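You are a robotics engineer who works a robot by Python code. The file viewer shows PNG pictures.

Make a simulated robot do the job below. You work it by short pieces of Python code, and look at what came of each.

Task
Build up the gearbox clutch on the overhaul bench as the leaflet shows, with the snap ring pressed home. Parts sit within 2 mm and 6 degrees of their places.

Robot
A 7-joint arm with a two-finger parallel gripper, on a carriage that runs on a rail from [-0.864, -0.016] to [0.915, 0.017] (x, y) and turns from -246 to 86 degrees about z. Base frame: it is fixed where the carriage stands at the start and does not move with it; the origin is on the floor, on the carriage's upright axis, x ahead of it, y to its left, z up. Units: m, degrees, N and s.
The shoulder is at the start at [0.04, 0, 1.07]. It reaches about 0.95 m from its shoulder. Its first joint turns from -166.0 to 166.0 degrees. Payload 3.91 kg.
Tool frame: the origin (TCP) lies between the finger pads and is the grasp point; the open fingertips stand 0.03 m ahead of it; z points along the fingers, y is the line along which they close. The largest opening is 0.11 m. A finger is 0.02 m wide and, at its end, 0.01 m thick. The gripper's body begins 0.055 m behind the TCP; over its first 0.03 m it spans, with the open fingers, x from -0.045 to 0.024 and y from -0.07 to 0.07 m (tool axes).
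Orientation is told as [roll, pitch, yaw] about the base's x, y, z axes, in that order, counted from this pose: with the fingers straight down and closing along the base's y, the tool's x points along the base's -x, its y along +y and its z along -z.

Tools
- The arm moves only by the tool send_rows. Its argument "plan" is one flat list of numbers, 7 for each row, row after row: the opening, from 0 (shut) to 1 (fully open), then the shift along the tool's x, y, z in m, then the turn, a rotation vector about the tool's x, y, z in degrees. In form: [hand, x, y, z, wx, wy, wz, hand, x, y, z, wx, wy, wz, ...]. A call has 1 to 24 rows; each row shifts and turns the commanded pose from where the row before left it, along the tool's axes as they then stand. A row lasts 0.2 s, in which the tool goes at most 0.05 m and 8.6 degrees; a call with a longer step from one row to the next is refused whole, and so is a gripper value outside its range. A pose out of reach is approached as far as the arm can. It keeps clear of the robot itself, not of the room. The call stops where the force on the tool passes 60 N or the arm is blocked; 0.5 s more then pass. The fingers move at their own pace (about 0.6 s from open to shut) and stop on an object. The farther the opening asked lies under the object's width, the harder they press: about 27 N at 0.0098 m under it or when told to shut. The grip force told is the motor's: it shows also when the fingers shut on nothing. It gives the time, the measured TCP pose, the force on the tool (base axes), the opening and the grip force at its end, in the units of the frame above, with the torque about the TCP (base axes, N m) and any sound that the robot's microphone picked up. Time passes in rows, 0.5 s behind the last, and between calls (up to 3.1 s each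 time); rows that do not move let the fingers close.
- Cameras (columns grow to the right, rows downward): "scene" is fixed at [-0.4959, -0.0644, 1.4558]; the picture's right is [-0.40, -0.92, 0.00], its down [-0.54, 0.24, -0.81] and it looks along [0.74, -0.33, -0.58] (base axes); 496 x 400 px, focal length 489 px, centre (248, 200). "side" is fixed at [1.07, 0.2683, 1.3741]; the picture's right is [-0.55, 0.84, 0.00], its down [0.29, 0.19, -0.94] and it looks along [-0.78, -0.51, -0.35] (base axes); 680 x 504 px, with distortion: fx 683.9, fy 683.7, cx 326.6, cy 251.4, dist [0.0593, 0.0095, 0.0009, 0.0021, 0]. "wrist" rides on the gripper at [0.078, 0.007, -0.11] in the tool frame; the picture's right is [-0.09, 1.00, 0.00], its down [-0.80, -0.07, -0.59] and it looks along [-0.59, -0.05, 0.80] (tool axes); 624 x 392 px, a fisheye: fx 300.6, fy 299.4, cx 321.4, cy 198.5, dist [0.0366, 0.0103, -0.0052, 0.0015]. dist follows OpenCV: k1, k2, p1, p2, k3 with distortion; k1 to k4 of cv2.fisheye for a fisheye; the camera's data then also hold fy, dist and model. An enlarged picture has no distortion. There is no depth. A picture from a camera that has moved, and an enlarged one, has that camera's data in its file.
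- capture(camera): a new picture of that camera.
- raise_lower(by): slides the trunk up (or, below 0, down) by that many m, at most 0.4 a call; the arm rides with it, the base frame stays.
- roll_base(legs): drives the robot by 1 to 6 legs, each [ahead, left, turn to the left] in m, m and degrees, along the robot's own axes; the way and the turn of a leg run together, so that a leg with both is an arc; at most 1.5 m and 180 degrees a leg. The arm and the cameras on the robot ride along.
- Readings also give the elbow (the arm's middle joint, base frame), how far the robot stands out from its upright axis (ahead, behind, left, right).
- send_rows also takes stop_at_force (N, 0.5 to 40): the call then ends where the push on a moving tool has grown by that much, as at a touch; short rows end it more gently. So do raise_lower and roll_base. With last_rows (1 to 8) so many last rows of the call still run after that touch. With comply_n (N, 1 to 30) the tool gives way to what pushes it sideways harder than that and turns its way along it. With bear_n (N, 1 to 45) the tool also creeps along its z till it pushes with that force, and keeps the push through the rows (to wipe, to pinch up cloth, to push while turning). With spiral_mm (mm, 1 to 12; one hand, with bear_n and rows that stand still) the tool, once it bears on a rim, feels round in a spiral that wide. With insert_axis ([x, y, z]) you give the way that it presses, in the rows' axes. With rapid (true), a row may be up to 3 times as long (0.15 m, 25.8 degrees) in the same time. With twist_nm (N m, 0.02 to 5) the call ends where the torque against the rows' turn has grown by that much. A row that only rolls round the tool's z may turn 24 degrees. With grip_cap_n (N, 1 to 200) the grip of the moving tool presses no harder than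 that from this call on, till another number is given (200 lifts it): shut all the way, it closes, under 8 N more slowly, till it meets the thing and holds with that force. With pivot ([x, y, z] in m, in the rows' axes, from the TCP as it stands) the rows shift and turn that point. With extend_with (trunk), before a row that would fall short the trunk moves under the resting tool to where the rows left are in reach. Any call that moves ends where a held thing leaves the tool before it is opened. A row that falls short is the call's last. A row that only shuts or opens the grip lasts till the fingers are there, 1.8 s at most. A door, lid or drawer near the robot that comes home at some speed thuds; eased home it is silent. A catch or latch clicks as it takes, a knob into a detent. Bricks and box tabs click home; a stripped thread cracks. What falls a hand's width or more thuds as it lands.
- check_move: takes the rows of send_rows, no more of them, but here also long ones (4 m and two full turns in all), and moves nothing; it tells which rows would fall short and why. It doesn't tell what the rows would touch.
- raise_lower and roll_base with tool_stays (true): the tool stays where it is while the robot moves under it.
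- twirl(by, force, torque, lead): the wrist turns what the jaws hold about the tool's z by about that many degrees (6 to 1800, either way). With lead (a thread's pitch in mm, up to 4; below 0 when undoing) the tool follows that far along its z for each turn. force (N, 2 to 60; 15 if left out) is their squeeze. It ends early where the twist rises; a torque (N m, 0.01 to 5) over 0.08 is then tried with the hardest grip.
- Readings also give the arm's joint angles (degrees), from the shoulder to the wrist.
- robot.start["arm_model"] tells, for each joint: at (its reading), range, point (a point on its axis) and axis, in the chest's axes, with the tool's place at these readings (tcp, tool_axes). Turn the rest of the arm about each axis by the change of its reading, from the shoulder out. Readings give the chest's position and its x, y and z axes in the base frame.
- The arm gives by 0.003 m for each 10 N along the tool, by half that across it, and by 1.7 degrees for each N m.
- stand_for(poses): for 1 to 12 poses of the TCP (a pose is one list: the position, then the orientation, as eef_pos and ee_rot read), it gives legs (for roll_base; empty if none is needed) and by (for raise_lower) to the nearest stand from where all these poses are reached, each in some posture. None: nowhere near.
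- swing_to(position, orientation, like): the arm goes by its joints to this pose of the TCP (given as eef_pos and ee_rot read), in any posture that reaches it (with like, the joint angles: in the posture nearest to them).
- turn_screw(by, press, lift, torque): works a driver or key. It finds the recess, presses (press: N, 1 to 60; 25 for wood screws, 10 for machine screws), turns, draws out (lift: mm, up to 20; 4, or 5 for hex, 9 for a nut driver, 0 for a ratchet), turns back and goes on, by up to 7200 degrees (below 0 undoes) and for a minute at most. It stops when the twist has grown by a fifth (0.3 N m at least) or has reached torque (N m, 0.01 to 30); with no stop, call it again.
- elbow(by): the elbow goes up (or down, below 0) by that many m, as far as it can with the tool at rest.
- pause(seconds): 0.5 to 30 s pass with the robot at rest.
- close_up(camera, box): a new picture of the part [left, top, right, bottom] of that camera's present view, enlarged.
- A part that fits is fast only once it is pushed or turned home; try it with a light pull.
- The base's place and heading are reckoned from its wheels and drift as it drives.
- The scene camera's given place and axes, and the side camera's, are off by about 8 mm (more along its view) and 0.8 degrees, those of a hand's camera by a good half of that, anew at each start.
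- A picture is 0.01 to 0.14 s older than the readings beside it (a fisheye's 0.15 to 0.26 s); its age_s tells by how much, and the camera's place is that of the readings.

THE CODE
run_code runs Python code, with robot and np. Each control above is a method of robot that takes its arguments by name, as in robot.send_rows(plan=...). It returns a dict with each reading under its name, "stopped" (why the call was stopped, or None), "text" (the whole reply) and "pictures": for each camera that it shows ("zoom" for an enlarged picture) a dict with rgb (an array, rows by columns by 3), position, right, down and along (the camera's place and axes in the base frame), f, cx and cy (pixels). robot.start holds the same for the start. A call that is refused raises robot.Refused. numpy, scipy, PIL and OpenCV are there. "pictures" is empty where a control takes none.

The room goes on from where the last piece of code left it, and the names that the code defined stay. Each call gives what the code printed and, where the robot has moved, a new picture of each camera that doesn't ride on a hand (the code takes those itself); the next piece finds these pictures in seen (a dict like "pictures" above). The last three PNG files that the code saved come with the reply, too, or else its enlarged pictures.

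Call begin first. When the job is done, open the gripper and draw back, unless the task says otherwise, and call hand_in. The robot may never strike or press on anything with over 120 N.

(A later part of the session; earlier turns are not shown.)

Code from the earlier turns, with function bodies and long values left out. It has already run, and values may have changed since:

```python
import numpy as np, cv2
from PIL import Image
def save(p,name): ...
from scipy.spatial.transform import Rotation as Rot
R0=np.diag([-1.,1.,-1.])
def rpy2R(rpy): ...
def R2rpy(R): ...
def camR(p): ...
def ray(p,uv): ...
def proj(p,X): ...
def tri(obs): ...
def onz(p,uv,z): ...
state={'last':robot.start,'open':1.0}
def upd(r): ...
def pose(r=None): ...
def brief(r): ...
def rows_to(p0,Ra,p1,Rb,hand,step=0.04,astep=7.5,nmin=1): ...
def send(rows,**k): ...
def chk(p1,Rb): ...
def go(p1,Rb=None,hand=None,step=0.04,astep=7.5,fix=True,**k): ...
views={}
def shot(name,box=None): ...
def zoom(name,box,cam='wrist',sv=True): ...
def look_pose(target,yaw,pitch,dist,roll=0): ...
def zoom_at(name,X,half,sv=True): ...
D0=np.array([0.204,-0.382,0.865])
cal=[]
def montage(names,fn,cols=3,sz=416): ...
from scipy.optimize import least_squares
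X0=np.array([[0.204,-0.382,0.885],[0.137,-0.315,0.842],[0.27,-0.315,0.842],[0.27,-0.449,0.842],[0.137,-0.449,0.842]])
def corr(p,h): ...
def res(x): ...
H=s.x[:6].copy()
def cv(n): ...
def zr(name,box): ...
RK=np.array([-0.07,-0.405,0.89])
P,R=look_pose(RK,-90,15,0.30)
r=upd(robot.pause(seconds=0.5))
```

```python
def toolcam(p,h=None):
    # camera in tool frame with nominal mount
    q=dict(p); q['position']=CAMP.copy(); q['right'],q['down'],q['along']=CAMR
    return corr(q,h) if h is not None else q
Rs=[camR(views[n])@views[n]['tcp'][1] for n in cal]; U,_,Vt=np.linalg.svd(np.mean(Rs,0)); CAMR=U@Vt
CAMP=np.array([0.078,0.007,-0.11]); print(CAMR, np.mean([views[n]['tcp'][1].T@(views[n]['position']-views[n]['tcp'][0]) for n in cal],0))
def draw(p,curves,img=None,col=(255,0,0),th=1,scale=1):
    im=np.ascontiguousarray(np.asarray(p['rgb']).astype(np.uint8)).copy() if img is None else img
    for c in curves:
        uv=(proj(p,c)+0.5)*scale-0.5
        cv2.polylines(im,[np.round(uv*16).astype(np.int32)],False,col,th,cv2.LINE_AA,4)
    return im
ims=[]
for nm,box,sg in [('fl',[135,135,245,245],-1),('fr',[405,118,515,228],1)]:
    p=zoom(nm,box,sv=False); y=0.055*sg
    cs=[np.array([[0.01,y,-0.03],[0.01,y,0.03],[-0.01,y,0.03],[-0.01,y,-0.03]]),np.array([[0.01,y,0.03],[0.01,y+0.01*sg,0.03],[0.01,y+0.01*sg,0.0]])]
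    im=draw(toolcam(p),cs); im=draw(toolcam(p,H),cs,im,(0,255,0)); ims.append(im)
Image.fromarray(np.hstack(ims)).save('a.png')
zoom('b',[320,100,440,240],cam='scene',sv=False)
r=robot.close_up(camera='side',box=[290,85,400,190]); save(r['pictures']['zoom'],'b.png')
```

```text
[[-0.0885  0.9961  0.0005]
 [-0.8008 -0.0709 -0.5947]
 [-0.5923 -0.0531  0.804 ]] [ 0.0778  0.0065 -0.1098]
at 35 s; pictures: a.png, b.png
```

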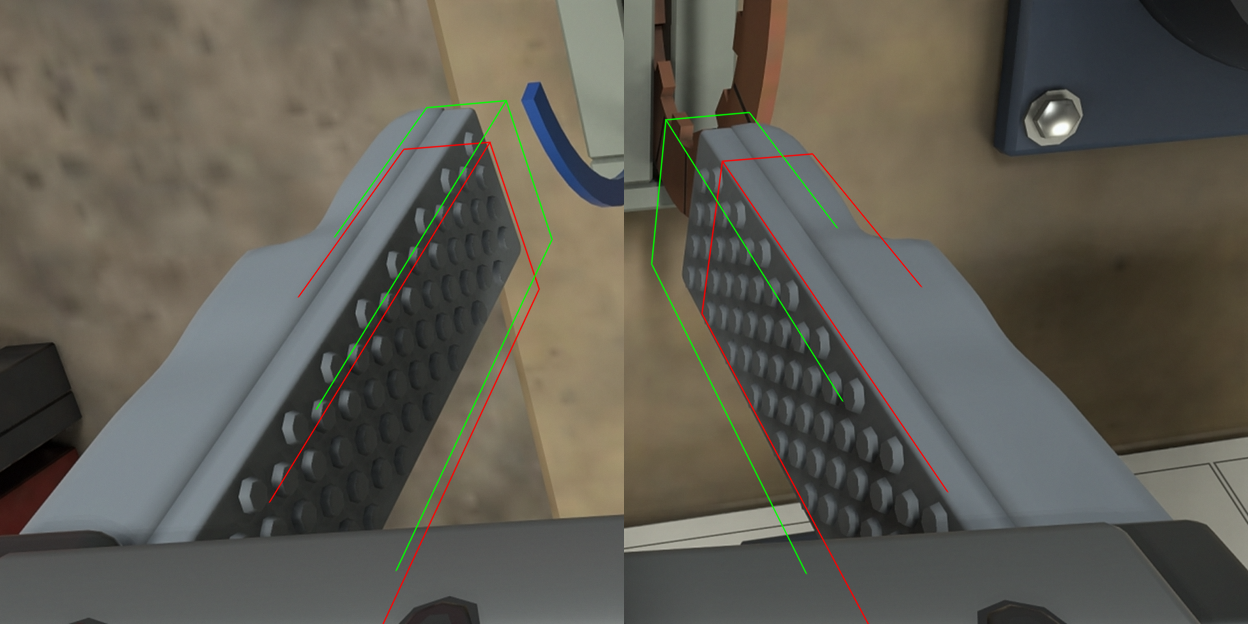

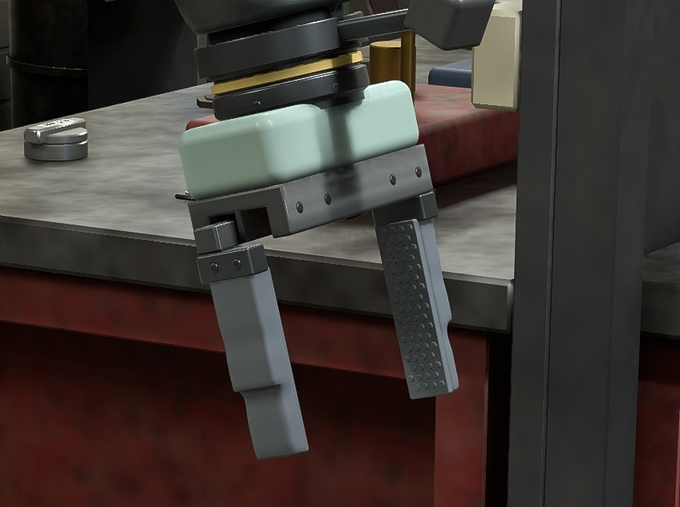

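```python
def jiggle(n=6,amp=0.002):
    Ps=[];Rs=[]
    for i in range(n):
        r=send([[state['open'],0,0,-amp,0,0,0],[state['open'],0,0,amp,0,0,0],[state['open'],0,0,0,0,0,0]])
        P,R=pose(); Ps.append(P);Rs.append(r['ee_rot'])
        p=robot.capture(camera='wrist')['pictures']['wrist']
        print(P,r['ee_rot'],p['position'],r['joint angles'])
    return np.mean(Ps,0),Rot.from_euler('xyz',Rs,degrees=True).mean().as_matrix()@R0
Pm,Rm=jiggle(8); print(Pm,R2rpy(Rm))
```

```text
[-0.0692 -0.4322  1.0624] [-0.3, 14.9, -90.0] [-0.062  -0.3867  1.1897] [64.8, 27.9, -49.8, 100.3, 15.2, 75.6, -29.4]
[-0.0693 -0.4321  1.0624] [-0.3, 14.9, -90.0] [-0.0621 -0.3867  1.1897] [64.8, 27.9, -49.8, 100.3, 15.2, 75.6, -29.4]
[-0.0701 -0.4305  1.0643] [-0.3, 14.9, -90.0] [-0.0617 -0.3839  1.1902] [64.7, 27.7, -49.9, 100.4, 15.1, 75.6, -29.3]
[-0.0701 -0.4305  1.0643] [-0.3, 14.9, -90.0] [-0.0617 -0.3839  1.1902] [64.7, 27.7, -49.8, 100.4, 15.1, 75.6, -29.4]
[-0.0697 -0.4307  1.0638] [-0.3, 14.9, -90.0] [-0.0613 -0.3842  1.1897] [64.7, 27.8, -49.8, 100.4, 15.2, 75.5, -29.3]
[-0.0707 -0.4326  1.0628] [-0.3, 14.9, -90.0] [-0.063  -0.3855  1.1898] [64.7, 27.8, -49.8, 100.5, 15.2, 75.5, -29.3]
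[-0.0693 -0.4313  1.0641] [-0.3, 14.9, -90.0] [-0.062  -0.3853  1.1897] [64.7, 27.7, -49.8, 100.4, 15.1, 75.5, -29.3]
[-0.0694 -0.4311  1.0641] [-0.3, 14.9, -90.0] [-0.0621 -0.3852  1.1897] [64.7, 27.7, -49.8, 100.4, 15.1, 75.5, -29.3]
[-0.0697 -0.4314  1.0635] [ -0.3  14.9 -90. ]
at 41 s; pictures: scene, side
```

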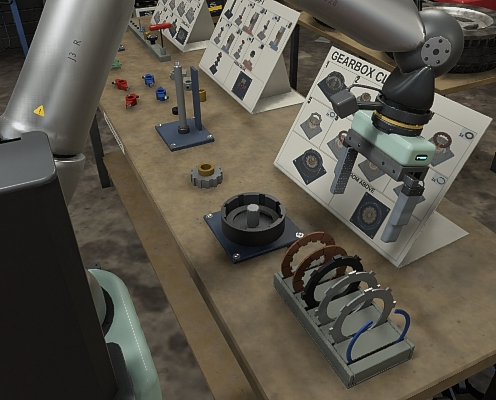

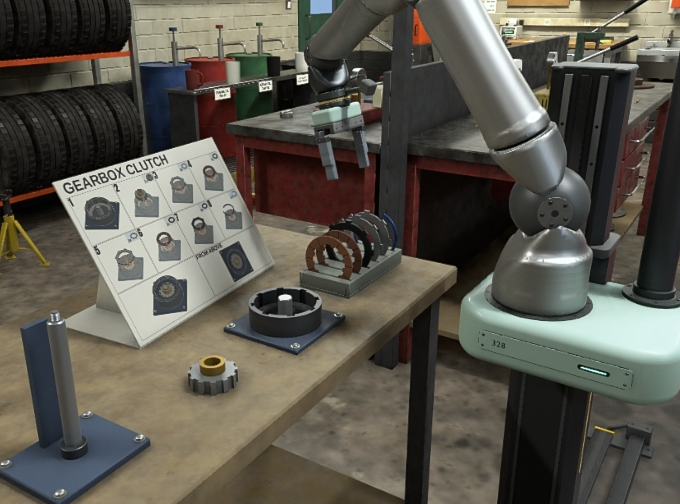

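```python
class Trk:
    def __init__(s,P,R): s.P=P.copy(); s.R=R.copy(); s.log=[]; s.hooks=[]
    def add(s,r,w=1.0):
        Pm,Rm=pose(r); s.log.append([s.P.copy(),s.R.copy(),Pm,Rm,w,w]); s.log=s.log[-40:]; s.fit()
    def fit(s):
        c=s.P.copy(); A=[];b=[]
        for Pc,Rc,Pm,Rm,wp,wr in s.log:
            d=Pc-c; Sx=np.array([[0,d[2],-d[1]],[-d[2],0,d[0]],[d[1],-d[0],0]])
            A.append(np.c_[np.eye(3),Sx]/0.0008*wp); b.append((Pm-Pc)/0.0008*wp)
            A.append(np.c_[np.zeros((3,3)),np.eye(3)]/0.004*wr); b.append(Rot.from_matrix(Rm@Rc.T).as_rotvec()/0.004*wr)
        x=np.linalg.lstsq(np.vstack(A),np.concatenate(b),rcond=None)[0]; E=Rot.from_rotvec(x[3:]).as_matrix()
        for l in s.log+s.hooks: l[0]=c+E@(l[0]-c)+x[:3]; l[1]=E@l[1]
        s.P=c+x[:3]; s.R=E@s.R
    def resync(s,r,rot=False):
        Pm,Rm=pose(r); s.hooks=[]
        if rot: s.R=Rm; s.log=[]
        else: s.log=[[Pm.copy(),s.R.copy(),Pm.copy(),s.R.copy(),0,2.0]]
        s.P=Pm.copy(); s.add(r)
T=Trk(Pm,Rm); T.log.append([Pm.copy(),Rm.copy(),Pm.copy(),Rm.copy(),2.5,1.0])
def integ(P,R,rows):
    P=P.copy();R=R.copy()
    for w in rows: P=P+R@np.array(w[1:4]); R=R@Rot.from_rotvec(np.radians(w[4:7])).as_matrix()
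    return P,R
def run(rows,learn=True,quiet=False,**k):
    r=None
    for i in range(0,len(rows),24):
        ch=rows[i:i+24]; r=upd(robot.send_rows(plan=[float(x) for row in ch for x in row],**k))
        T.P,T.R=integ(T.P,T.R,ch); state['open']=ch[-1][0]
        Pm,Rm=pose(r); e=Pm-T.P; er=np.degrees(Rot.from_matrix(Rm@T.R.T).as_rotvec())
        if r['stopped'] or 'short' in r['text']:
            print('STOP',r['text']); T.resync(r,rot=np.linalg.norm(er)>1.0); break
        if learn:
            if np.linalg.norm(e)>0.005 or np.linalg.norm(er)>1.5: print('MISMATCH',e,er); T.resync(r,rot=True)
            else: T.add(r)
    if not quiet: print('t %.0f'%r['time_s'],'cmd',T.P,R2rpy(T.R).round(1),'err mm',(e*1000).round(1),er.round(1),'F',r.get('mean force',r['force']),'open',r['opening'],'gf',r['gripper_force'],[l for l in r['text'].split('\n') if 'sound' in l or 'click' in l or 'thud' in l or 'hear' in l])
    return r
def mv(P=None,R=None,hand=None,step=0.04,astep=7.5,hold=0,**k):
    P=T.P.copy() if P is None else np.array(P,float); R=T.R.copy() if R is None else (rpy2R(R) if np.shape(R)==(3,) else R)
    h=state['open'] if hand is None else hand
    rows=rows_to(T.P,T.R,P,R,h,step,astep)+[[h,0,0,0,0,0,0]]*hold
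    return run(rows,**k)
def chk(p1,Rb):
    Rb=rpy2R(Rb) if np.shape(Rb)==(3,) else Rb
    rows=rows_to(T.P,T.R,np.array(p1,float),Rb,state['open'],step=0.1,astep=20)
    return robot.check_move(plan=[float(x) for row in rows for x in row])['text']
_zoom=zoom
def zoom(name,box,cam='wrist',sv=True):
    p=_zoom(name,box,cam,sv); p['cmd']=[T.P.copy(),T.R.copy()]; T.hooks.append(p['cmd']); p['joints']=state['last'].get('joint angles'); return p
mv([0.2,-0.39,1.08],[0,10,-90])
cal2=[]
for i,(yaw,pitch,dist,roll) in enumerate([(-90,20,0.23,0),(-90,40,0.26,0),(-90,-10,0.27,0),(-45,15,0.24,0),(0,20,0.23,0),(0,45,0.26,0),(0,-15,0.28,0),(0,20,0.25,25),(0,20,0.25,-25),(45,20,0.35,0),(90,20,0.23,0),(90,-10,0.27,0),(135,20,0.24,0),(180,20,0.23,0)]):
    P,R=look_pose(D0,yaw,pitch,dist,roll)
    c=chk(P,R)
    if 'every row is in reach' not in c: print(i,c); continue
    r=mv(P,R,hold=2)
    zoom_at('cb%d'%i,D0,105,sv=False); cal2.append('cb%d'%i)
montage(cal2,'m.png',5,300)
```

```text
t 42 cmd [ 0.1999 -0.389   1.0797] [ -0.1  10.2 -89.8] err mm [ 0.2  1.6 -0.8] [0.5 0.  0.2] F [-0.7, -0.8, 0.5] open 0.1099 gf 0.1 []
t 44 cmd [ 0.2039 -0.4205  0.9648] [  0.   20.  -90.1] err mm [-0.6 -2.7 -0.6] [ 0.3 -0.4 -0. ] F [0.21, -0.33, -0.53] open 0.1099 gf 0.1 []
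t 45 cmd [ 0.2048 -0.4628  0.9743] [  0.1  39.9 -90. ] err mm [-0.1 -3.2  1.2] [ 0.  -0.1  0.1] F [0.13, -0.39, 0.4] open 0.1099 gf 0.1 []
t 47 cmd [ 0.2051 -0.345   1.0054] [  0.1 -10.  -90. ] err mm [-0.4  0.   0.6] [ 0.2 -0.4  0.1] F [-0.05, 0.3, 0.25] open 0.1099 gf 0.1 []
t 49 cmd [ 0.224  -0.4017  0.9777] [  0.  15. -45.] err mm [ 0.2 -0.6 -0. ] [ 0.2 -0.1  0.1] F [0.23, -0.05, -0.11] open 0.1099 gf 0.0 []
t 51 cmd [ 0.2416 -0.382   0.965 ] [ 0. 20.  0.] err mm [-0.6  0.5  1. ] [ 0.1 -0.1  0.1] F [-0.2, 0.27, -0.04] open 0.1099 gf 0.0 []
t 52 cmd [ 0.2933 -0.381   0.9668] [ 0. 45.  0.] err mm [0.2 1.2 1.3] [ 0.   0.2 -0. ] F [0.17, 0.1, 0.86] open 0.1099 gf 0.1 []
t 54 cmd [ 0.1492 -0.3807  1.0096] [ -0. -15.   0.] err mm [-0.5 -1.3 -0.1] [-0.  -0.   0.3] F [0.14, -0.13, 0.13] open 0.1099 gf 0.0 []
t 56 cmd [ 0.2379 -0.4344  0.9738] [25. 20.  0.] err mm [-0.3  2.2 -1.3] [0.1 0.1 0.1] F [0.0, 0.14, 0.39] open 0.1099 gf 0.0 []
t 58 cmd [ 0.2378 -0.3283  0.9737] [-25.  20.   0.] err mm [0.4 2.4 1.4] [ 0.1  0.  -0. ] F [-0.34, 0.26, 0.33] open 0.1099 gf 0.1 []
t 60 cmd [ 0.2289 -0.3522  1.0849] [ 0. 20. 45.] err mm [-0.1 -0.9  1. ] [ 0.3 -0.3  0.1] F [0.02, 0.23, 0.0] open 0.1099 gf 0.0 []
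t 62 cmd [ 0.2041 -0.3444  0.9648] [ 0. 20. 90.] err mm [ 0.2 -1.2  0.2] [-0.2  0.1  0.2] F [-0.06, -0.15, -0.42] open 0.1099 gf 0.0 []
t 63 cmd [ 0.2029 -0.4189  1.0052] [ -0. -10.  90.] err mm [-0.7  1.6  1.2] [0.2 0.  0.2] F [0.09, -0.07, 0.34] open 0.1099 gf 0.2 []
t 66 cmd [ 0.1771 -0.3555  0.9748] [  0.  20. 135.] err mm [-0.6 -1.  -0.2] [ 0.   0.1 -0. ] F [-0.34, 0.45, 0.44] open 0.1099 gf 0.2 []
13 would fall short: row 1, 2, 3 (row 1: the arm would meet the robot's body; short by 0.007 m and 10.0 degrees; another posture of the arm reaches the last pose; with extend_with the robot looks for a place from which the rows are in reach)
at 66 s; pictures: scene, side, m.png
```

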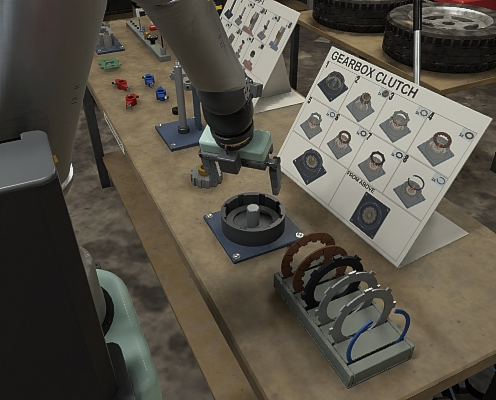

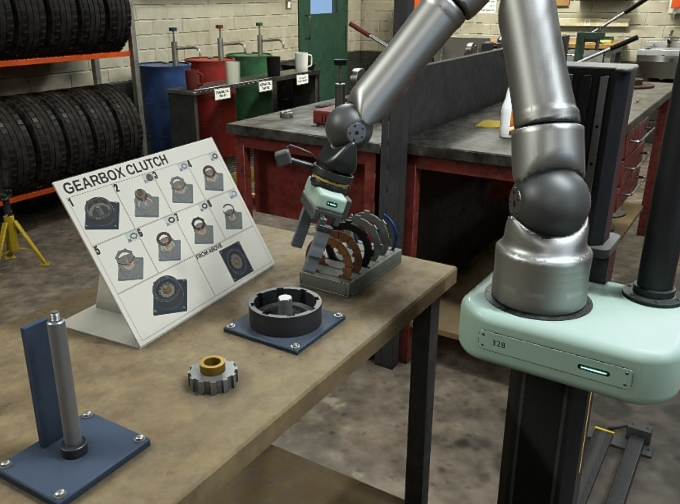

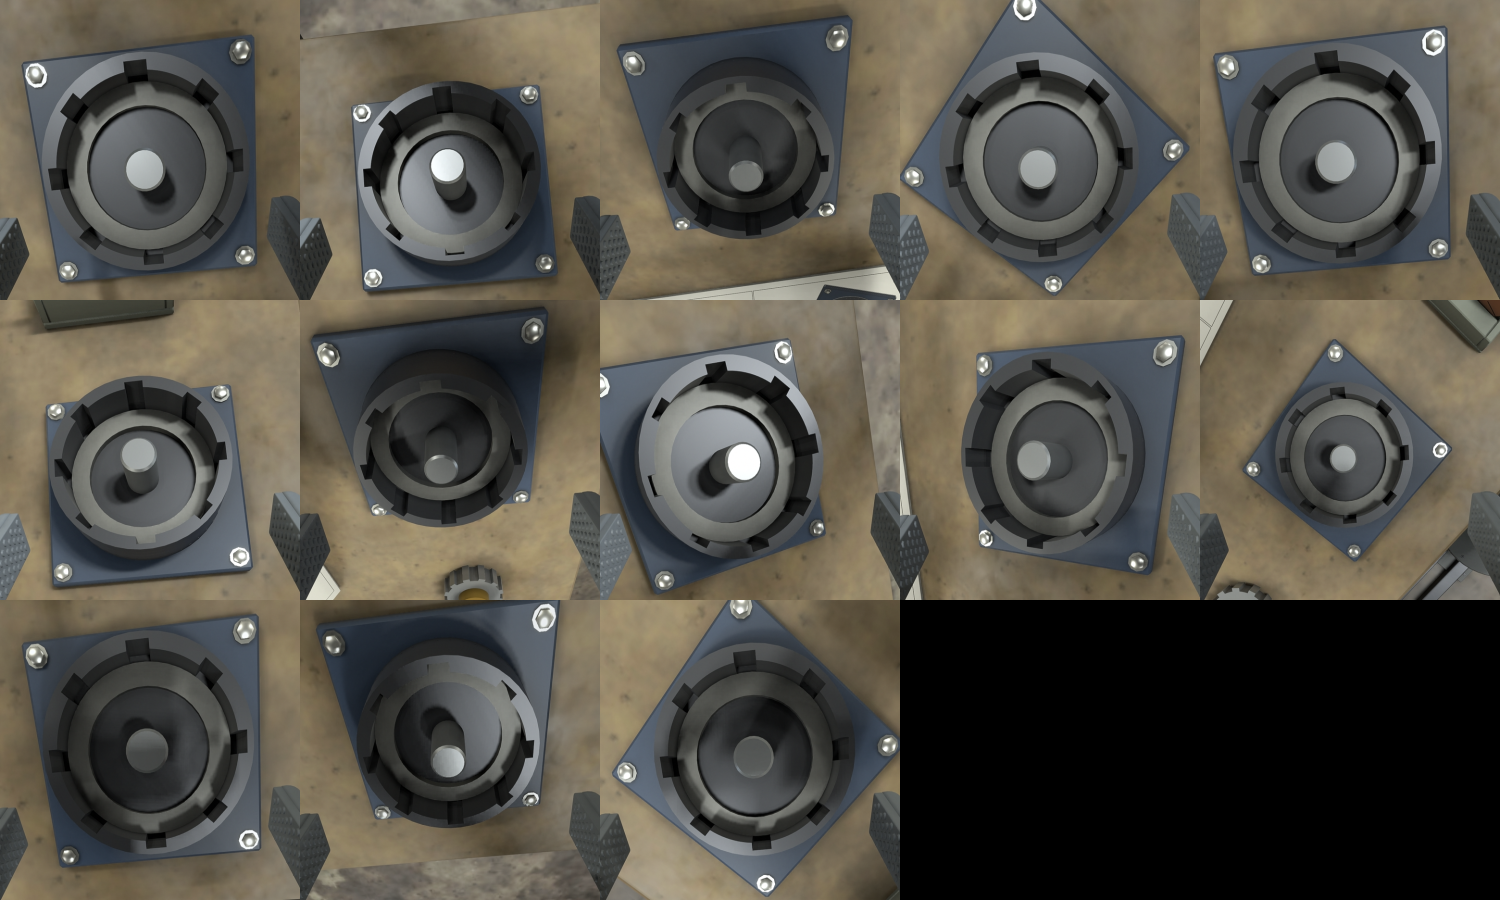

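```python
pts2={0:[(145,170),(36,75),(241,50),(245,255),(68,271)],1:[(147,164),(62,112),(229,94),(246,264),(73,277)],2:[(146,176),(34,63),(237,38),(226,210),(82,224)],
3:[(137,168),(125,7),(273,150),(153,284),(13,176)],4:[(135,162),(27,66),(233,42),(238,248),(61,264)],5:[(138,154),(55,111),(220,93),(239,256),(63,272)],
6:[(140,169),(28,55),(233,30),(221,198),(78,210)],7:[(143,162),(183,52),(217,228),(65,280)],8:[(133,160),(84,65),(265,52),(238,261),(85,238)],
9:[(143,158),(135,53),(240,150),(154,251),(53,168)],10:[(146,150),(37,56),(245,30),(248,239),(69,256)],11:[(148,161),(33,43),(244,18),(231,199),(82,213)],12:[(153,157),(141,8),(288,146),(166,284),(26,172)]}
def camat(p,P,R,h):
    q=toolcam(p,h); q['position']=P+R@q['position']
    for k in ('right','down','along'): q[k]=R@q[k]
    return q
def cc(n,h=None,src='cmd'):
    p=views[n]; h=H if h is None else h
    if src=='given': return corr(p,h)
    return camat(p,*p[src],h)
obs2=[]
for i,l in pts2.items():
    p=views['cb%d'%i]; sc=p['rgb'].shape[1]/300; sc2=p['rgb'].shape[0]/300; pr=proj(p,X0)
    for uv in l:
        uv=(np.array(uv)+0.5)*[sc,sc2]-0.5; j=np.argmin(np.linalg.norm(pr-uv,axis=1)); obs2.append((i,j,uv))
print([views[n]['rgb'].shape for n in cal2])
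for src in ('given','tcp','cmd'):
    def res(x):
        h=x[:6];X=x[6:].reshape(-1,3); C={i:cc('cb%d'%i,h,src) for i in pts2}
        return np.concatenate([proj(C[i],X[j])[0]-uv for i,j,uv in obs2])
    s=least_squares(res,np.r_[np.zeros(6),X0.ravel()],x_scale=0.001)
    print(src,s.x[:3],np.degrees(s.x[3:6]));print(s.x[6:].reshape(-1,3)); rr=s.fun.reshape(-1,2); print(np.sqrt((rr**2).mean()))
    print([rr[[k for k,o in enumerate(obs2) if o[0]==i]].mean(0).round(1).tolist() for i in pts2])
```

```text
[(624, 624, 3), (624, 624, 3), (624, 624, 3), (624, 624, 3), (624, 624, 3), (624, 624, 3), (624, 624, 3), (624, 624, 3), (624, 624, 3), (624, 624, 3), (624, 624, 3), (624, 624, 3), (624, 624, 3)]
given [ 0.0028  0.0059 -0.0056] [-0.1069 -0.1864  0.0838]
[[ 0.203  -0.3873  0.8743]
 [ 0.1331 -0.3191  0.8305]
 [ 0.2706 -0.3175  0.8318]
 [ 0.2722 -0.4548  0.8314]
 [ 0.135  -0.4566  0.8321]]
1.994637364428641
[[-0.5, 3.4], [-4.4, 0.5], [1.1, -0.2], [2.0, -0.2], [1.7, -2.9], [1.7, 1.9], [-1.0, 0.1], [1.3, -0.5], [-0.8, -0.7], [-0.1, 0.7], [-0.6, 1.6], [0.4, 0.4], [-0.9, -4.0]]
tcp [ 0.0005  0.0069 -0.007 ] [0.0383 0.1636 0.3556]
[[ 0.2025 -0.3869  0.8743]
 [ 0.1323 -0.3179  0.8302]
 [ 0.2712 -0.3164  0.8307]
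 [ 0.2721 -0.4549  0.8309]
 [ 0.134  -0.4562  0.832 ]]
2.3521198089376933
[[-3.3, 1.5], [-1.9, -0.5], [-0.7, 1.5], [2.3, -0.6], [-0.4, 0.6], [1.4, 3.5], [4.7, -0.4], [3.0, 0.5], [-3.9, -0.2], [1.2, -0.1], [2.1, -1.9], [-0.6, -3.5], [-3.0, -0.1]]
cmd [ 0.0014  0.0055 -0.0063] [-0.2781  0.0383  0.4741]
[[ 0.2029 -0.3863  0.8742]
 [ 0.1336 -0.3177  0.8312]
 [ 0.2712 -0.3166  0.8318]
 [ 0.2723 -0.4547  0.8296]
 [ 0.1343 -0.4551  0.8313]]
2.8675973774689303
[[-3.8, 2.4], [-2.8, 5.0], [0.9, -1.0], [1.9, 0.3], [-0.5, -0.5], [3.0, 0.9], [0.7, -2.0], [6.3, -2.7], [1.0, 0.7], [-0.4, 1.6], [-1.4, -6.5], [-0.5, 3.1], [-2.8, -1.4]]
at 66 s; pictures: none, as the robot has not moved
```

```python
H=np.r_[0.0018,0.0058,-0.0055,np.radians([-0.12,-0.03,0.25])]
def avgcam(n,h=None):
    a=[cc(n,h,s) for s in ('given','tcp','cmd')] if 'cmd' in views[n] else [cc(n,h,s) for s in ('given','tcp')]
    w=np.array([0.5,0.2,0.3])[:len(a)]; w/=w.sum()
    q=dict(a[0]); q['position']=sum(wi*c['position'] for wi,c in zip(w,a)); U,_,Vt=np.linalg.svd(sum(wi*camR(c) for wi,c in zip(w,a))); q['right'],q['down'],q['along']=U@Vt; return q
def circ(c,r,z,a0=0,a1=360,n=120):
    a=np.radians(np.linspace(a0,a1,n)); return np.c_[c[0]+r*np.cos(a),c[1]+r*np.sin(a),np.full(n,z)]
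def rect(p,c,z,half,res=0.0002):
    n=int(2*half/res); g=(np.arange(n)-(n-1)/2)*res
    X,Y=np.meshgrid(c[0]+g,c[1]-g); uv=proj(p,np.c_[X.ravel(),Y.ravel(),np.full(X.size,z)]).astype(np.float32)
    return cv2.remap(np.asarray(p['rgb']).astype(np.uint8),uv[:,0].reshape(n,n),uv[:,1].reshape(n,n),cv2.INTER_CUBIC)
def gam(im,g=0.6): return (255*(np.asarray(im)/255.)**g).astype(np.uint8)
DC=np.array([0.2028,-0.3868])
ims=[]
for n in ['cb0','cb1','cb5','cb7']:
    p=avgcam(n); im=gam(p['rgb'])
    im=draw(p,[circ(DC,0.0655,0.865),circ(DC,0.0565,0.865),circ(DC,0.011,0.8743)],im); im=draw(p,[circ(DC,0.0565,0.842),circ(DC,0.042,0.842)],im,(0,255,0)); ims.append(im)
Image.fromarray(np.vstack([np.hstack(ims[:2]),np.hstack(ims[2:])])).save('a.png')
```

```text
at 66 s; pictures: a.png
```

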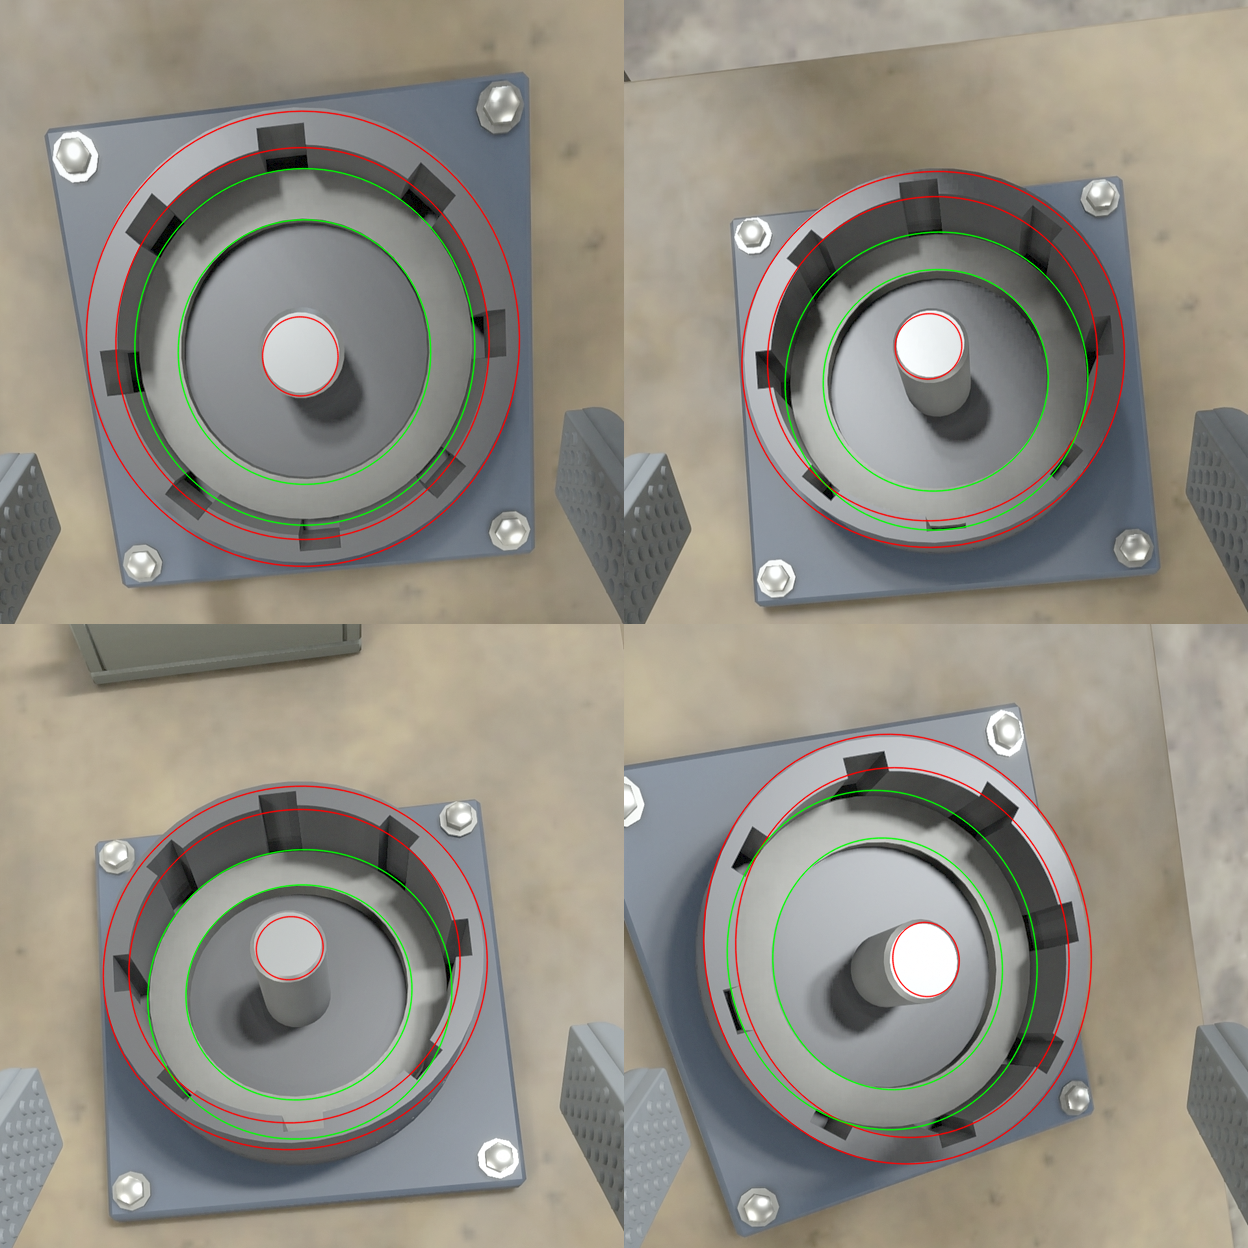

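```python
from scipy.ndimage import map_coordinates, gaussian_filter
def prep(p):
    if '_g' not in p: p['_g']=gaussian_filter(255*(np.asarray(p['rgb'],float)/255.)**0.6,(0.8,0.8,0))
    return p['_g']
def edges(p,g,X,Tn,w,thr=2.0):
    a=proj(p,X); b=proj(p,X+Tn*1e-4); t=b-a; t/=np.linalg.norm(t,axis=1,keepdims=True)+1e-12; nrm=np.c_[-t[:,1],t[:,0]]
    s=np.arange(-w-1,w+1.01,0.5); Q=a[:,None]+s[None,:,None]*nrm[:,None]
    V=np.stack([sum(map_coordinates(g[...,c],[Q[...,1]+k*t[:,1:2],Q[...,0]+k*t[:,0:1]],order=1,mode='nearest') for k in (-1.5,0,1.5))/3 for c in range(3)],-1)
    G=np.linalg.norm(V[:,2:]-V[:,:-2],axis=-1)/np.sqrt(3); ss=s[1:-1]
    j=np.argmax(G*np.exp(-0.5*(ss/(w*1.0))**2),1); j=np.clip(j,1,len(ss)-2); i=np.arange(len(j))
    y0,y1,y2=G[i,j-1],G[i,j],G[i,j+1]; d=np.clip(0.5*(y0-y2)/(y0-2*y1+y2-1e-9),-1,1)
    off=ss[j]+0.5*d; ok=(y1>thr)&(y1>=y0)&(y1>=y2)&(a[:,0]>4)&(a[:,1]>4)&(a[:,0]<g.shape[1]-5)&(a[:,1]<g.shape[0]-5)
    return a+off[:,None]*nrm,nrm,ok
def arcs(c,r,z,a):
    return np.c_[c[0]+r*np.cos(a),c[1]+r*np.sin(a),np.full(len(a),z)],np.c_[-np.sin(a),np.cos(a),np.zeros(len(a))]
def seg(A,B,n):
    A=np.array(A,float);B=np.array(B,float);t=(np.arange(n)+1)/(n+1); return A+t[:,None]*(B-A),np.tile((B-A)/np.linalg.norm(B-A),(n,1))
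dn=['cx','cy','phi','Ro','Ri','zt','Rs','sw','Rl','zl','Rp','zp']
dm=np.array([0.2028,-0.3868,np.radians(0.6),0.0655,0.056,0.866,0.0618,0.0065,0.0412,0.842,0.0108,0.8743])
def drum_model(d,parts='oislp'):
    cx,cy,phi,Ro,Ri,zt,Rs,sw,Rl,zl,Rp,zp=d; c=(cx,cy); L=[]
    a=np.radians(np.arange(0,360,5.))
    if 'o' in parts: L.append(arcs(c,Ro,zt,a))
    if 'i' in parts: L.append(arcs(c,Ri,zt,phi+np.radians(np.concatenate([np.linspace(10,35,6)+45*k for k in range(8)]))))
    if 's' in parts:
      for k in range(8):
        u=np.array([np.cos(phi+k*np.pi/4),np.sin(phi+k*np.pi/4),0]);v=np.array([-u[1],u[0],0]);o=np.array([cx,cy,zt])
        L+= [seg(o+u*Rs-v*sw,o+u*Rs+v*sw,4),seg(o+u*Ri-v*sw,o+u*Rs-v*sw,3),seg(o+u*Ri+v*sw,o+u*Rs+v*sw,3)]
    if 'l' in parts: L.append(arcs(c,Rl,zl,a))
    if 'p' in parts: L.append(arcs(c,Rp,zp,a[::3]))
    return np.vstack([l[0] for l in L]),np.vstack([l[1] for l in L])
allv=cal+cal2
def pert(q,x,c):
    q=dict(q); E=Rot.from_rotvec(x[3:6]).as_matrix(); q['position']=c+E@(q['position']-c)+x[:3]
    for k in ('right','down','along'): q[k]=E@q[k]
    return q
# per-view nominal mount camera (h=0), then H applied
base={n:avgcam(n,np.zeros(6)) for n in allv}
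def vcam(n,h,x): return pert(corr(base[n],h),x,views[n]['tcp'][0])
PV=np.zeros((len(allv),6))
from scipy.sparse import lil_matrix
for it,w in enumerate([7,5,3,2,2]):
    X,Tn=drum_model(dm); E=[edges(vcam(n,H,PV[i]),prep(views[n]),X,Tn,w) for i,n in enumerate(allv)]
    def res(x):
        d=x[:12];h=x[12:18];pv=x[18:].reshape(-1,6); X,_=drum_model(d); o=[]
        for i,n in enumerate(allv):
            e,nr,ok=E[i]; rr=((proj(vcam(n,h,pv[i]),X)-e)*nr).sum(1)*ok; rr=rr/(1+(rr/0.7)**2)**0.25
            o.append(rr/1.0); o.append(pv[i]/np.array([0.0005]*3+[0.002]*3))
        o.append(h/np.array([0.004,0.004,0.006,0.008,0.008,0.008])); return np.concatenate(o)
    m=len(X)+6; Sp=lil_matrix((m*len(allv)+6,18+6*len(allv))); Sp[:,:18]=1
    for i in range(len(allv)): Sp[m*i:m*(i+1),18+6*i:24+6*i]=1
    from scipy.optimize._numdiff import approx_derivative
    x=np.r_[dm,H,PV.ravel()]
    for k in range(4):
        J=approx_derivative(res,x,sparsity=Sp,abs_step=1e-6).toarray(); f=res(x); x=x-np.linalg.lstsq(J,f,rcond=None)[0]*0.8
    dm=x[:12];H=x[12:18];PV=x[18:].reshape(-1,6); print(it,np.sqrt((res(x)**2).mean()))
cov=np.sqrt(np.diag(np.linalg.inv(J.T@J)))
print({k:(round(v,5),round(s_,5)) for k,v,s_ in zip(dn,dm,cov)}); print(H[:3],np.degrees(H[3:]),cov[12:18]); print(PV.std(0))
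```

```text
0 0.47094920986287736
1 0.3239716873127629
2 0.19677697887521217
3 0.15813283172962148
4 0.15701234765880168
{'cx': (np.float64(0.20276), np.float64(0.00013)), 'cy': (np.float64(-0.38659), np.float64(0.00013)), 'phi': (np.float64(0.01729), np.float64(0.00188)), 'Ro': (np.float64(0.06389), np.float64(0.00023)), 'Ri': (np.float64(0.05493), np.float64(0.0002)), 'zt': (np.float64(0.86757), np.float64(0.00041)), 'Rs': (np.float64(0.05993), np.float64(0.00021)), 'sw': (np.float64(0.00654), np.float64(3e-05)), 'Rl': (np.float64(0.04084), np.float64(0.00015)), 'zl': (np.float64(0.84154), np.float64(0.00042)), 'Rp': (np.float64(0.01097), np.float64(4e-05)), 'zp': (np.float64(0.87569), np.float64(0.00041))}
[ 0.0021  0.0038 -0.0034] [-0.341   0.0762 -0.0964] [0.0002 0.0004 0.001  0.0006 0.0009 0.0018]
[0.0004 0.0004 0.0004 0.0006 0.0006 0.0009]
at 66 s; pictures: none, as the robot has not moved
```

```python
DC=dm[:2].copy()
mv([0.25,-0.37,1.02],[0,15,60]); mv([0.35,-0.37,1.02],[0,15,0])
HB=np.array([0.412,-0.365,0.845]); hv=[]
for i,(yaw,pitch,dist,roll) in enumerate([(0,20,0.2,0),(0,-15,0.25,0),(-90,-15,0.25,0),(-90,20,0.2,0)]):
    P,R=look_pose(HB,yaw,pitch,dist,roll)
    c=chk(P,R)
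    if 'every row is in reach' not in c: print(i,c); continue
    r=mv(P,R,hold=2)
    zoom_at('hb%d'%i,HB,75,sv=False); hv.append('hb%d'%i)
ims=[]
for n in hv:
    p=avgcam(n); im=gam(p['rgb'],0.8)
    im=draw(p,[circ(HB,0.037,0.84)],im); im=draw(p,[circ(HB,0.018,0.855),circ(HB,0.0125,0.855)],im,(0,255,0)); ims.append(cv2.resize(im,(624,624)))
Image.fromarray(np.vstack([np.hstack(ims[:2]),np.hstack(ims[2:])])).save('a.png')
```

```text
t 68 cmd [ 0.25 -0.37  1.02] [-0. 15. 60.] err mm [1.  0.8 0.2] [-0.1 -0.  -0.1] F [-0.6, 0.1, 0.5] open 0.1099 gf 0.0 []
t 71 cmd [ 0.35 -0.37  1.02] [ 0. 15.  0.] err mm [0.  0.7 0.8] [ 0.   0.2 -0.1] F [0.6, -0.9, 0.2] open 0.1099 gf 0.1 []
t 72 cmd [ 0.4493 -0.3658  0.9148] [ 0. 20.  0.] err mm [-1.5  1.7  0. ] [-0.1 -0.1  0.1] F [0.61, -0.44, -0.18] open 0.1099 gf 0.1 []
t 73 cmd [ 0.3743 -0.3643  0.9647] [  0. -15.   0.] err mm [ 1.2  2.3 -1.9] [0.1 0.3 0.2] F [-0.1, 0.11, 0.1] open 0.1099 gf 0.0 []
t 77 cmd [ 0.4126 -0.3272  0.965 ] [  0. -15. -90.] err mm [1.7 0.3 1.2] [0.3 0.1 0.3] F [0.04, 0.47, 0.3] open 0.1099 gf 0.1 []
t 78 cmd [ 0.411  -0.4025  0.9151] [  0.  20. -90.] err mm [-0.1 -1.6  2.6] [ 0.  -0.1  0.3] F [-0.07, -0.05, 0.09] open 0.1099 gf 0.1 []
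at 78 s; pictures: scene, side, a.png
```

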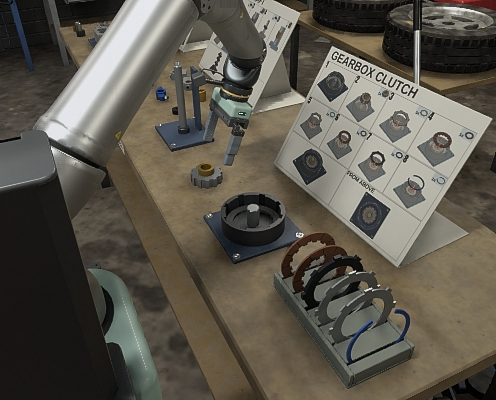

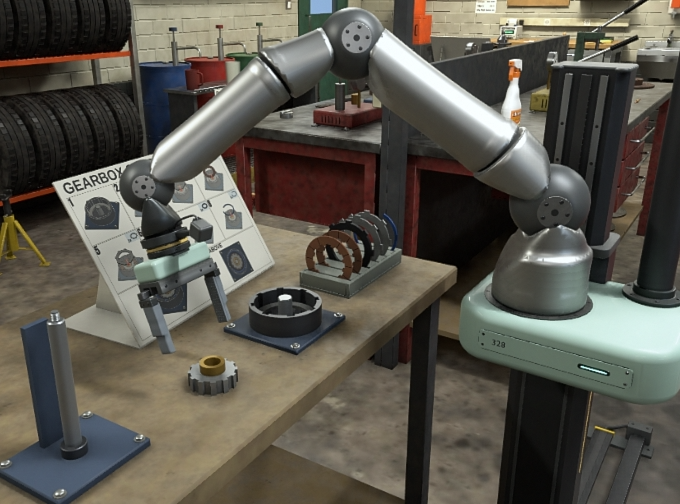

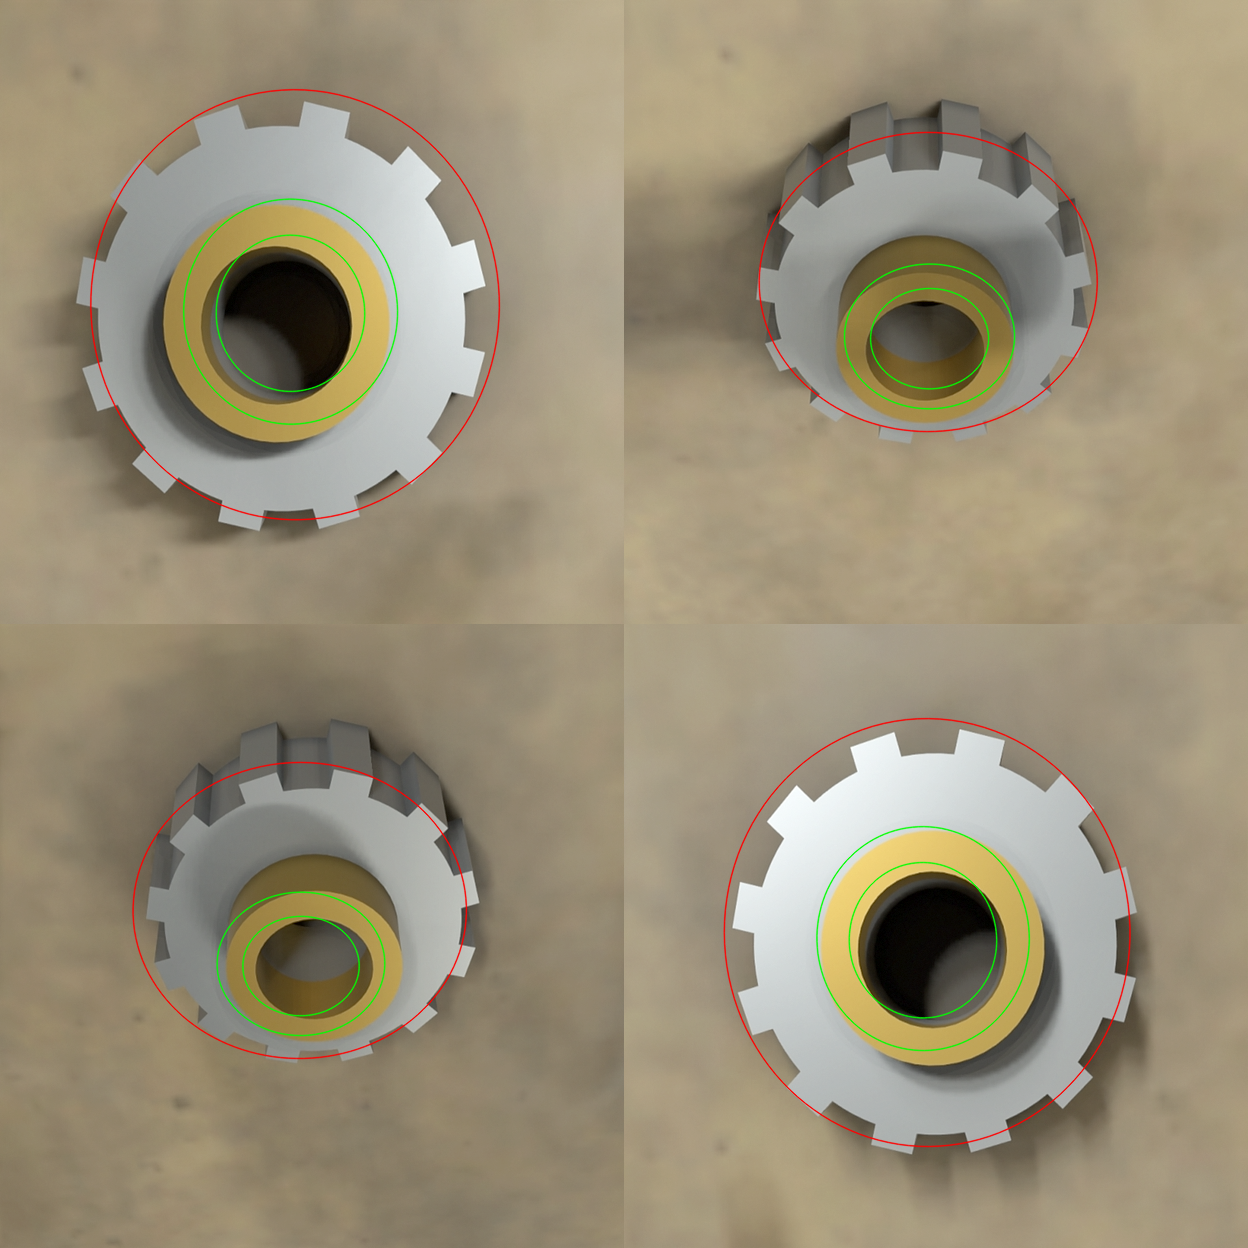

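```python
def fitmodel(model,d0,names,free=None,ws=(8,5,3,2,2),pvs=(0.0005,0.0015),cams=None,prior=None,thr=2.0,mask=None):
    d=np.array(d0,float); free=np.arange(len(d)) if free is None else np.array(free); nf=len(free)
    cams=cams or [avgcam(n) for n in names]; pv=np.zeros((len(names),6)); cs=[views[n]['tcp'][0] for n in names]
    for w in ws:
        X,Tn=model(d); E=[edges(pert(cams[i],pv[i],cs[i]),prep(views[n]),X,Tn,w,thr) for i,n in enumerate(names)]
        if mask is not None: E=[(e,nr,ok&mask(i,X,e)) for i,(e,nr,ok) in enumerate(E)]
        def res(x):
            dd=d.copy(); dd[free]=x[:nf]; p_=x[nf:].reshape(-1,6); X,_=model(dd); o=[]
            for i in range(len(names)):
                e,nr,ok=E[i]; rr=((proj(pert(cams[i],p_[i],cs[i]),X)-e)*nr).sum(1)*ok; o.append(rr/(1+(rr/(0.3*w))**2)**0.3); o.append(p_[i]/np.array([pvs[0]]*3+[pvs[1]]*3))
            if prior is not None: o.append(((dd-np.array(d0))/np.array(prior))[free])
            return np.concatenate(o)
        x=np.r_[d[free],pv.ravel()]
        for k in range(5):
            J=approx_derivative(res,x,method='2-point',abs_step=1e-6); x=x-np.linalg.lstsq(J,res(x),rcond=None)[0]*0.8
        d[free]=x[:nf]; pv=x[nf:].reshape(-1,6)
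    print('rms %.2f'%np.sqrt((res(x)**2).mean()),'ok',[int(e[2].sum()) for e in E],'of',len(X))
    return d,[pert(cams[i],pv[i],cs[i]) for i in range(len(names))]
def dots(p,X,im=None,col=(255,0,0)):
    im=gam(p['rgb'],0.7).copy() if im is None else im
    for u in proj(p,X): 
        if np.all(np.abs(u)<5000): cv2.circle(im,tuple(np.round(u*16).astype(int)),16,col,-1,cv2.LINE_AA,4)
    return im
def tile(ims,fn,cols=2,sz=624):
    ims=[cv2.resize(i,(sz,int(sz*i.shape[0]/i.shape[1]))) for i in ims]; hh=max(i.shape[0] for i in ims); ims=[np.pad(i,((0,hh-i.shape[0]),(0,0),(0,0))) for i in ims]
    while len(ims)%cols: ims.append(np.zeros_like(ims[0]))
    Image.fromarray(np.vstack([np.hstack(ims[i:i+cols]) for i in range(0,len(ims),cols)])).save(fn)
def teeth(c,z,phi,N,Rr,Rt,hw,na=3):
    L=[]; o=np.array([c[0],c[1],z]); da=np.degrees(np.arcsin(hw/Rr))
    L.append(arcs(c,Rr,z,phi+np.radians(np.concatenate([np.linspace(da+2,360/N-da-2,na)+360/N*k for k in range(N)]))))
    for k in range(N):
        a=phi+k*2*np.pi/N; u=np.array([np.cos(a),np.sin(a),0]);v=np.array([-u[1],u[0],0])
        L+=[seg(o+u*Rt-v*hw,o+u*Rt+v*hw,3),seg(o+u*Rr-v*hw,o+u*Rt-v*hw,2),seg(o+u*Rr+v*hw,o+u*Rt+v*hw,2)]
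    return L
def cat(L): return np.vstack([l[0] for l in L]),np.vstack([l[1] for l in L])
A36=np.radians(np.arange(0,360,10.))
def hub_model(d):
    cx,cy,phi,Rr,Rt,hw,zt,Rb,Rh,zb=d; c=(cx,cy)
    return cat(teeth(c,zt,phi,12,Rr,Rt,hw)+[arcs(c,Rb,zb,A36),arcs(c,Rh,zb,A36)])
p=avgcam('hb0'); print(tri([(avgcam('hb0'),(276,326)),(avgcam('hb1'),(926-624,351)),(avgcam('hb2'),(314,969-624)),(avgcam('hb3'),(933-624,949-624))]))
q=onz(p,[(326,107),(281,317)],0.845); print(q,np.degrees(np.arctan2(*(q[0]-q[1])[[1,0]]))%30)
hd,hc=fitmodel(hub_model,[q[1][0],q[1][1],np.arctan2(*(q[0]-q[1])[[1,0]]),0.032,0.036,0.004,0.845,0.0185,0.0125,0.859],hv,ws=(10,8,5,3,2))
print(hd,np.degrees(hd[2])%30)
tile([dots(c,hub_model(hd)[0]) for c in hc],'a.png',2,500)
```

```text
(array([ 0.4142, -0.3665,  0.8548]), [0.0012, 0.0007, 0.0008, 0.0005])
[[ 0.3793 -0.3566  0.845 ]
 [ 0.4121 -0.367   0.845 ]] 12.399497482022781
rms 0.18 ok [182, 171, 11, 179] of 192
[ 0.4132 -0.3668  2.8383  0.0326  0.0363  0.004   0.8443  0.0187  0.0125  0.8581] 12.62370374789893
at 78 s; pictures: a.png
```

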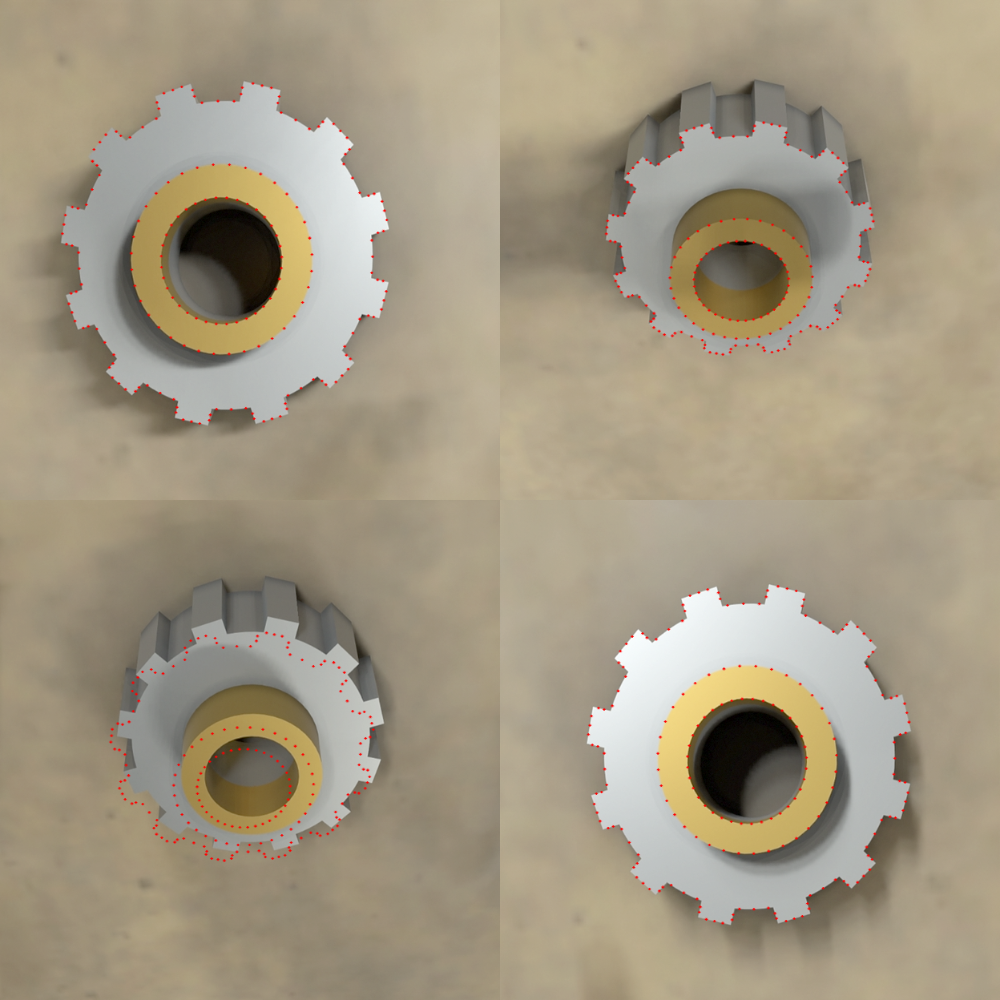

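```python
d0=hd.copy(); d0[0]=0.4142; d0[1]=-0.3665; d0[6]=0.8415; d0[9]=0.8555
hd,hc=fitmodel(hub_model,d0,hv,ws=(8,6,5,3,2)); print(hd,np.degrees(hd[2])%30)
for n in ['cb1']:
    p=avgcam(n); print('bench edge',onz(p,[(0,82),(623,8)],0.822))
p=avgcam('cb7'); print(onz(p,[(1152-624,0),(1231-624,623)],0.822))
mv([0.41,-0.38,0.96],[0,0,-90]); mv([0.335,-0.43,0.92],[0,0,-90],hand=0.0,hold=3)
mv([0.335,-0.43,0.866],hold=2)
r=mv([0.335,-0.43,0.842],step=0.002,stop_at_force=4); print(r['text'])
r=upd(robot.pause(seconds=0.6)); print(r['text'])
```

```text
rms 0.19 ok [178, 175, 182, 183] of 192
[ 0.4142 -0.3666  2.8385  0.033   0.0368  0.004   0.8413  0.019   0.0127  0.8552] 12.634831075560271
bench edge [[ 0.0816 -0.2438  0.822 ]
 [ 0.3363 -0.24    0.822 ]]
[[ 0.1022 -0.2449  0.822 ]
 [ 0.3678 -0.2418  0.822 ]]
t 79 cmd [ 0.41   -0.38    0.9601] [  0.   0. -90.] err mm [0.6 0.1 1.1] [-0.  -0.3 -0.3] F [0.1, 0.2, 0.5] open 0.1099 gf 0.2 []
t 80 cmd [ 0.3349 -0.43    0.9199] [ -0.   0. -90.] err mm [-1.8  0.6 -0.5] [0.2 0.2 0.1] F [-0.42, -0.69, -0.18] open 0.0 gf 21.8 []
t 81 cmd [ 0.335  -0.4299  0.866 ] [ -0.   0. -90.] err mm [-0.3  1.2  0.3] [0.2 0.2 0.1] F [0.44, -0.29, -0.54] open 0.0 gf 21.6 []
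STOP time_s: 83.8
eef_pos: [0.3353, -0.4301, 0.8501]
ee_rot: [-0.2, 0.2, -89.9]
force: [-1.5, -0.7, 0.2]
moment: [-0.03, 0.0, 0.0]
opening: 0.0
gripper_force: 21.5
joint angles: [64.1, 42.8, 11.3, 102.4, -12.9, 36.3, 44.7]
elbow: [0.171, -0.2516, 1.3213]
joints allow a turn about the tool's z of: [180.0, -250.0]
trunk travel left (down, up): [-0.515, 0.075]
robot x, y, heading: [0.0035, -0.0006, -0.0]
stands out: [1.128, 1.076, 0.22, 0.491]
chest position: [-0.0003, -0.0001, 1.0702]
chest axes: [[1.0, 0.0, 0.0], [0.0, 1.0, 0.0], [0.0, 0.0, 1.0]]
stopped in row 10: the force on the tool changed by as much as was asked; the commanded pose now lies on the row's line, as far along as the tool got
t 84 cmd [ 0.3353 -0.4301  0.8501] [ -0.1   0.1 -90. ] err mm [ 0.3 -0.1  8.1] [0.2 0.2 0.1] F [-1.5, -0.7, 0.2] open 0.0 gf 21.5 []
time_s: 83.8
eef_pos: [0.3353, -0.4301, 0.8501]
ee_rot: [-0.2, 0.2, -89.9]
force: [-1.5, -0.7, 0.2]
moment: [-0.03, 0.0, 0.0]
opening: 0.0
gripper_force: 21.5
joint angles: [64.1, 42.8, 11.3, 102.4, -12.9, 36.3, 44.7]
elbow: [0.171, -0.2516, 1.3213]
joints allow a turn about the tool's z of: [180.0, -250.0]
trunk travel left (down, up): [-0.515, 0.075]
robot x, y, heading: [0.0035, -0.0006, -0.0]
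stands out: [1.128, 1.076, 0.22, 0.491]
chest position: [-0.0003, -0.0001, 1.0702]
chest axes: [[1.0, 0.0, 0.0], [0.0, 1.0, 0.0], [0.0, 0.0, 1.0]]
stopped in row 10: the force on the tool changed by as much as was asked; the commanded pose now lies on the row's line, as far along as the tool got
time_s: 84.4
eef_pos: [0.3353, -0.4301, 0.8501]
ee_rot: [-0.2, 0.2, -89.9]
force: [-0.1, 0.2, 0.7]
mean force: [0.12, 0.18, 0.46]
moment: [-0.01, 0.01, 0.0]
opening: 0.0
gripper_force: 21.0
joint angles: [64.1, 42.8, 11.3, 102.4, -12.9, 36.3, 44.7]
elbow: [0.171, -0.2516, 1.3213]
trunk travel left (down, up): [-0.515, 0.075]
robot x, y, heading: [0.0035, -0.0006, -0.0]
stands out: [1.128, 1.076, 0.22, 0.491]
chest position: [-0.0003, -0.0001, 1.0702]
chest axes: [[1.0, 0.0, 0.0], [0.0, 1.0, 0.0], [0.0, 0.0, 1.0]]
at 84 s; pictures: scene, side
```

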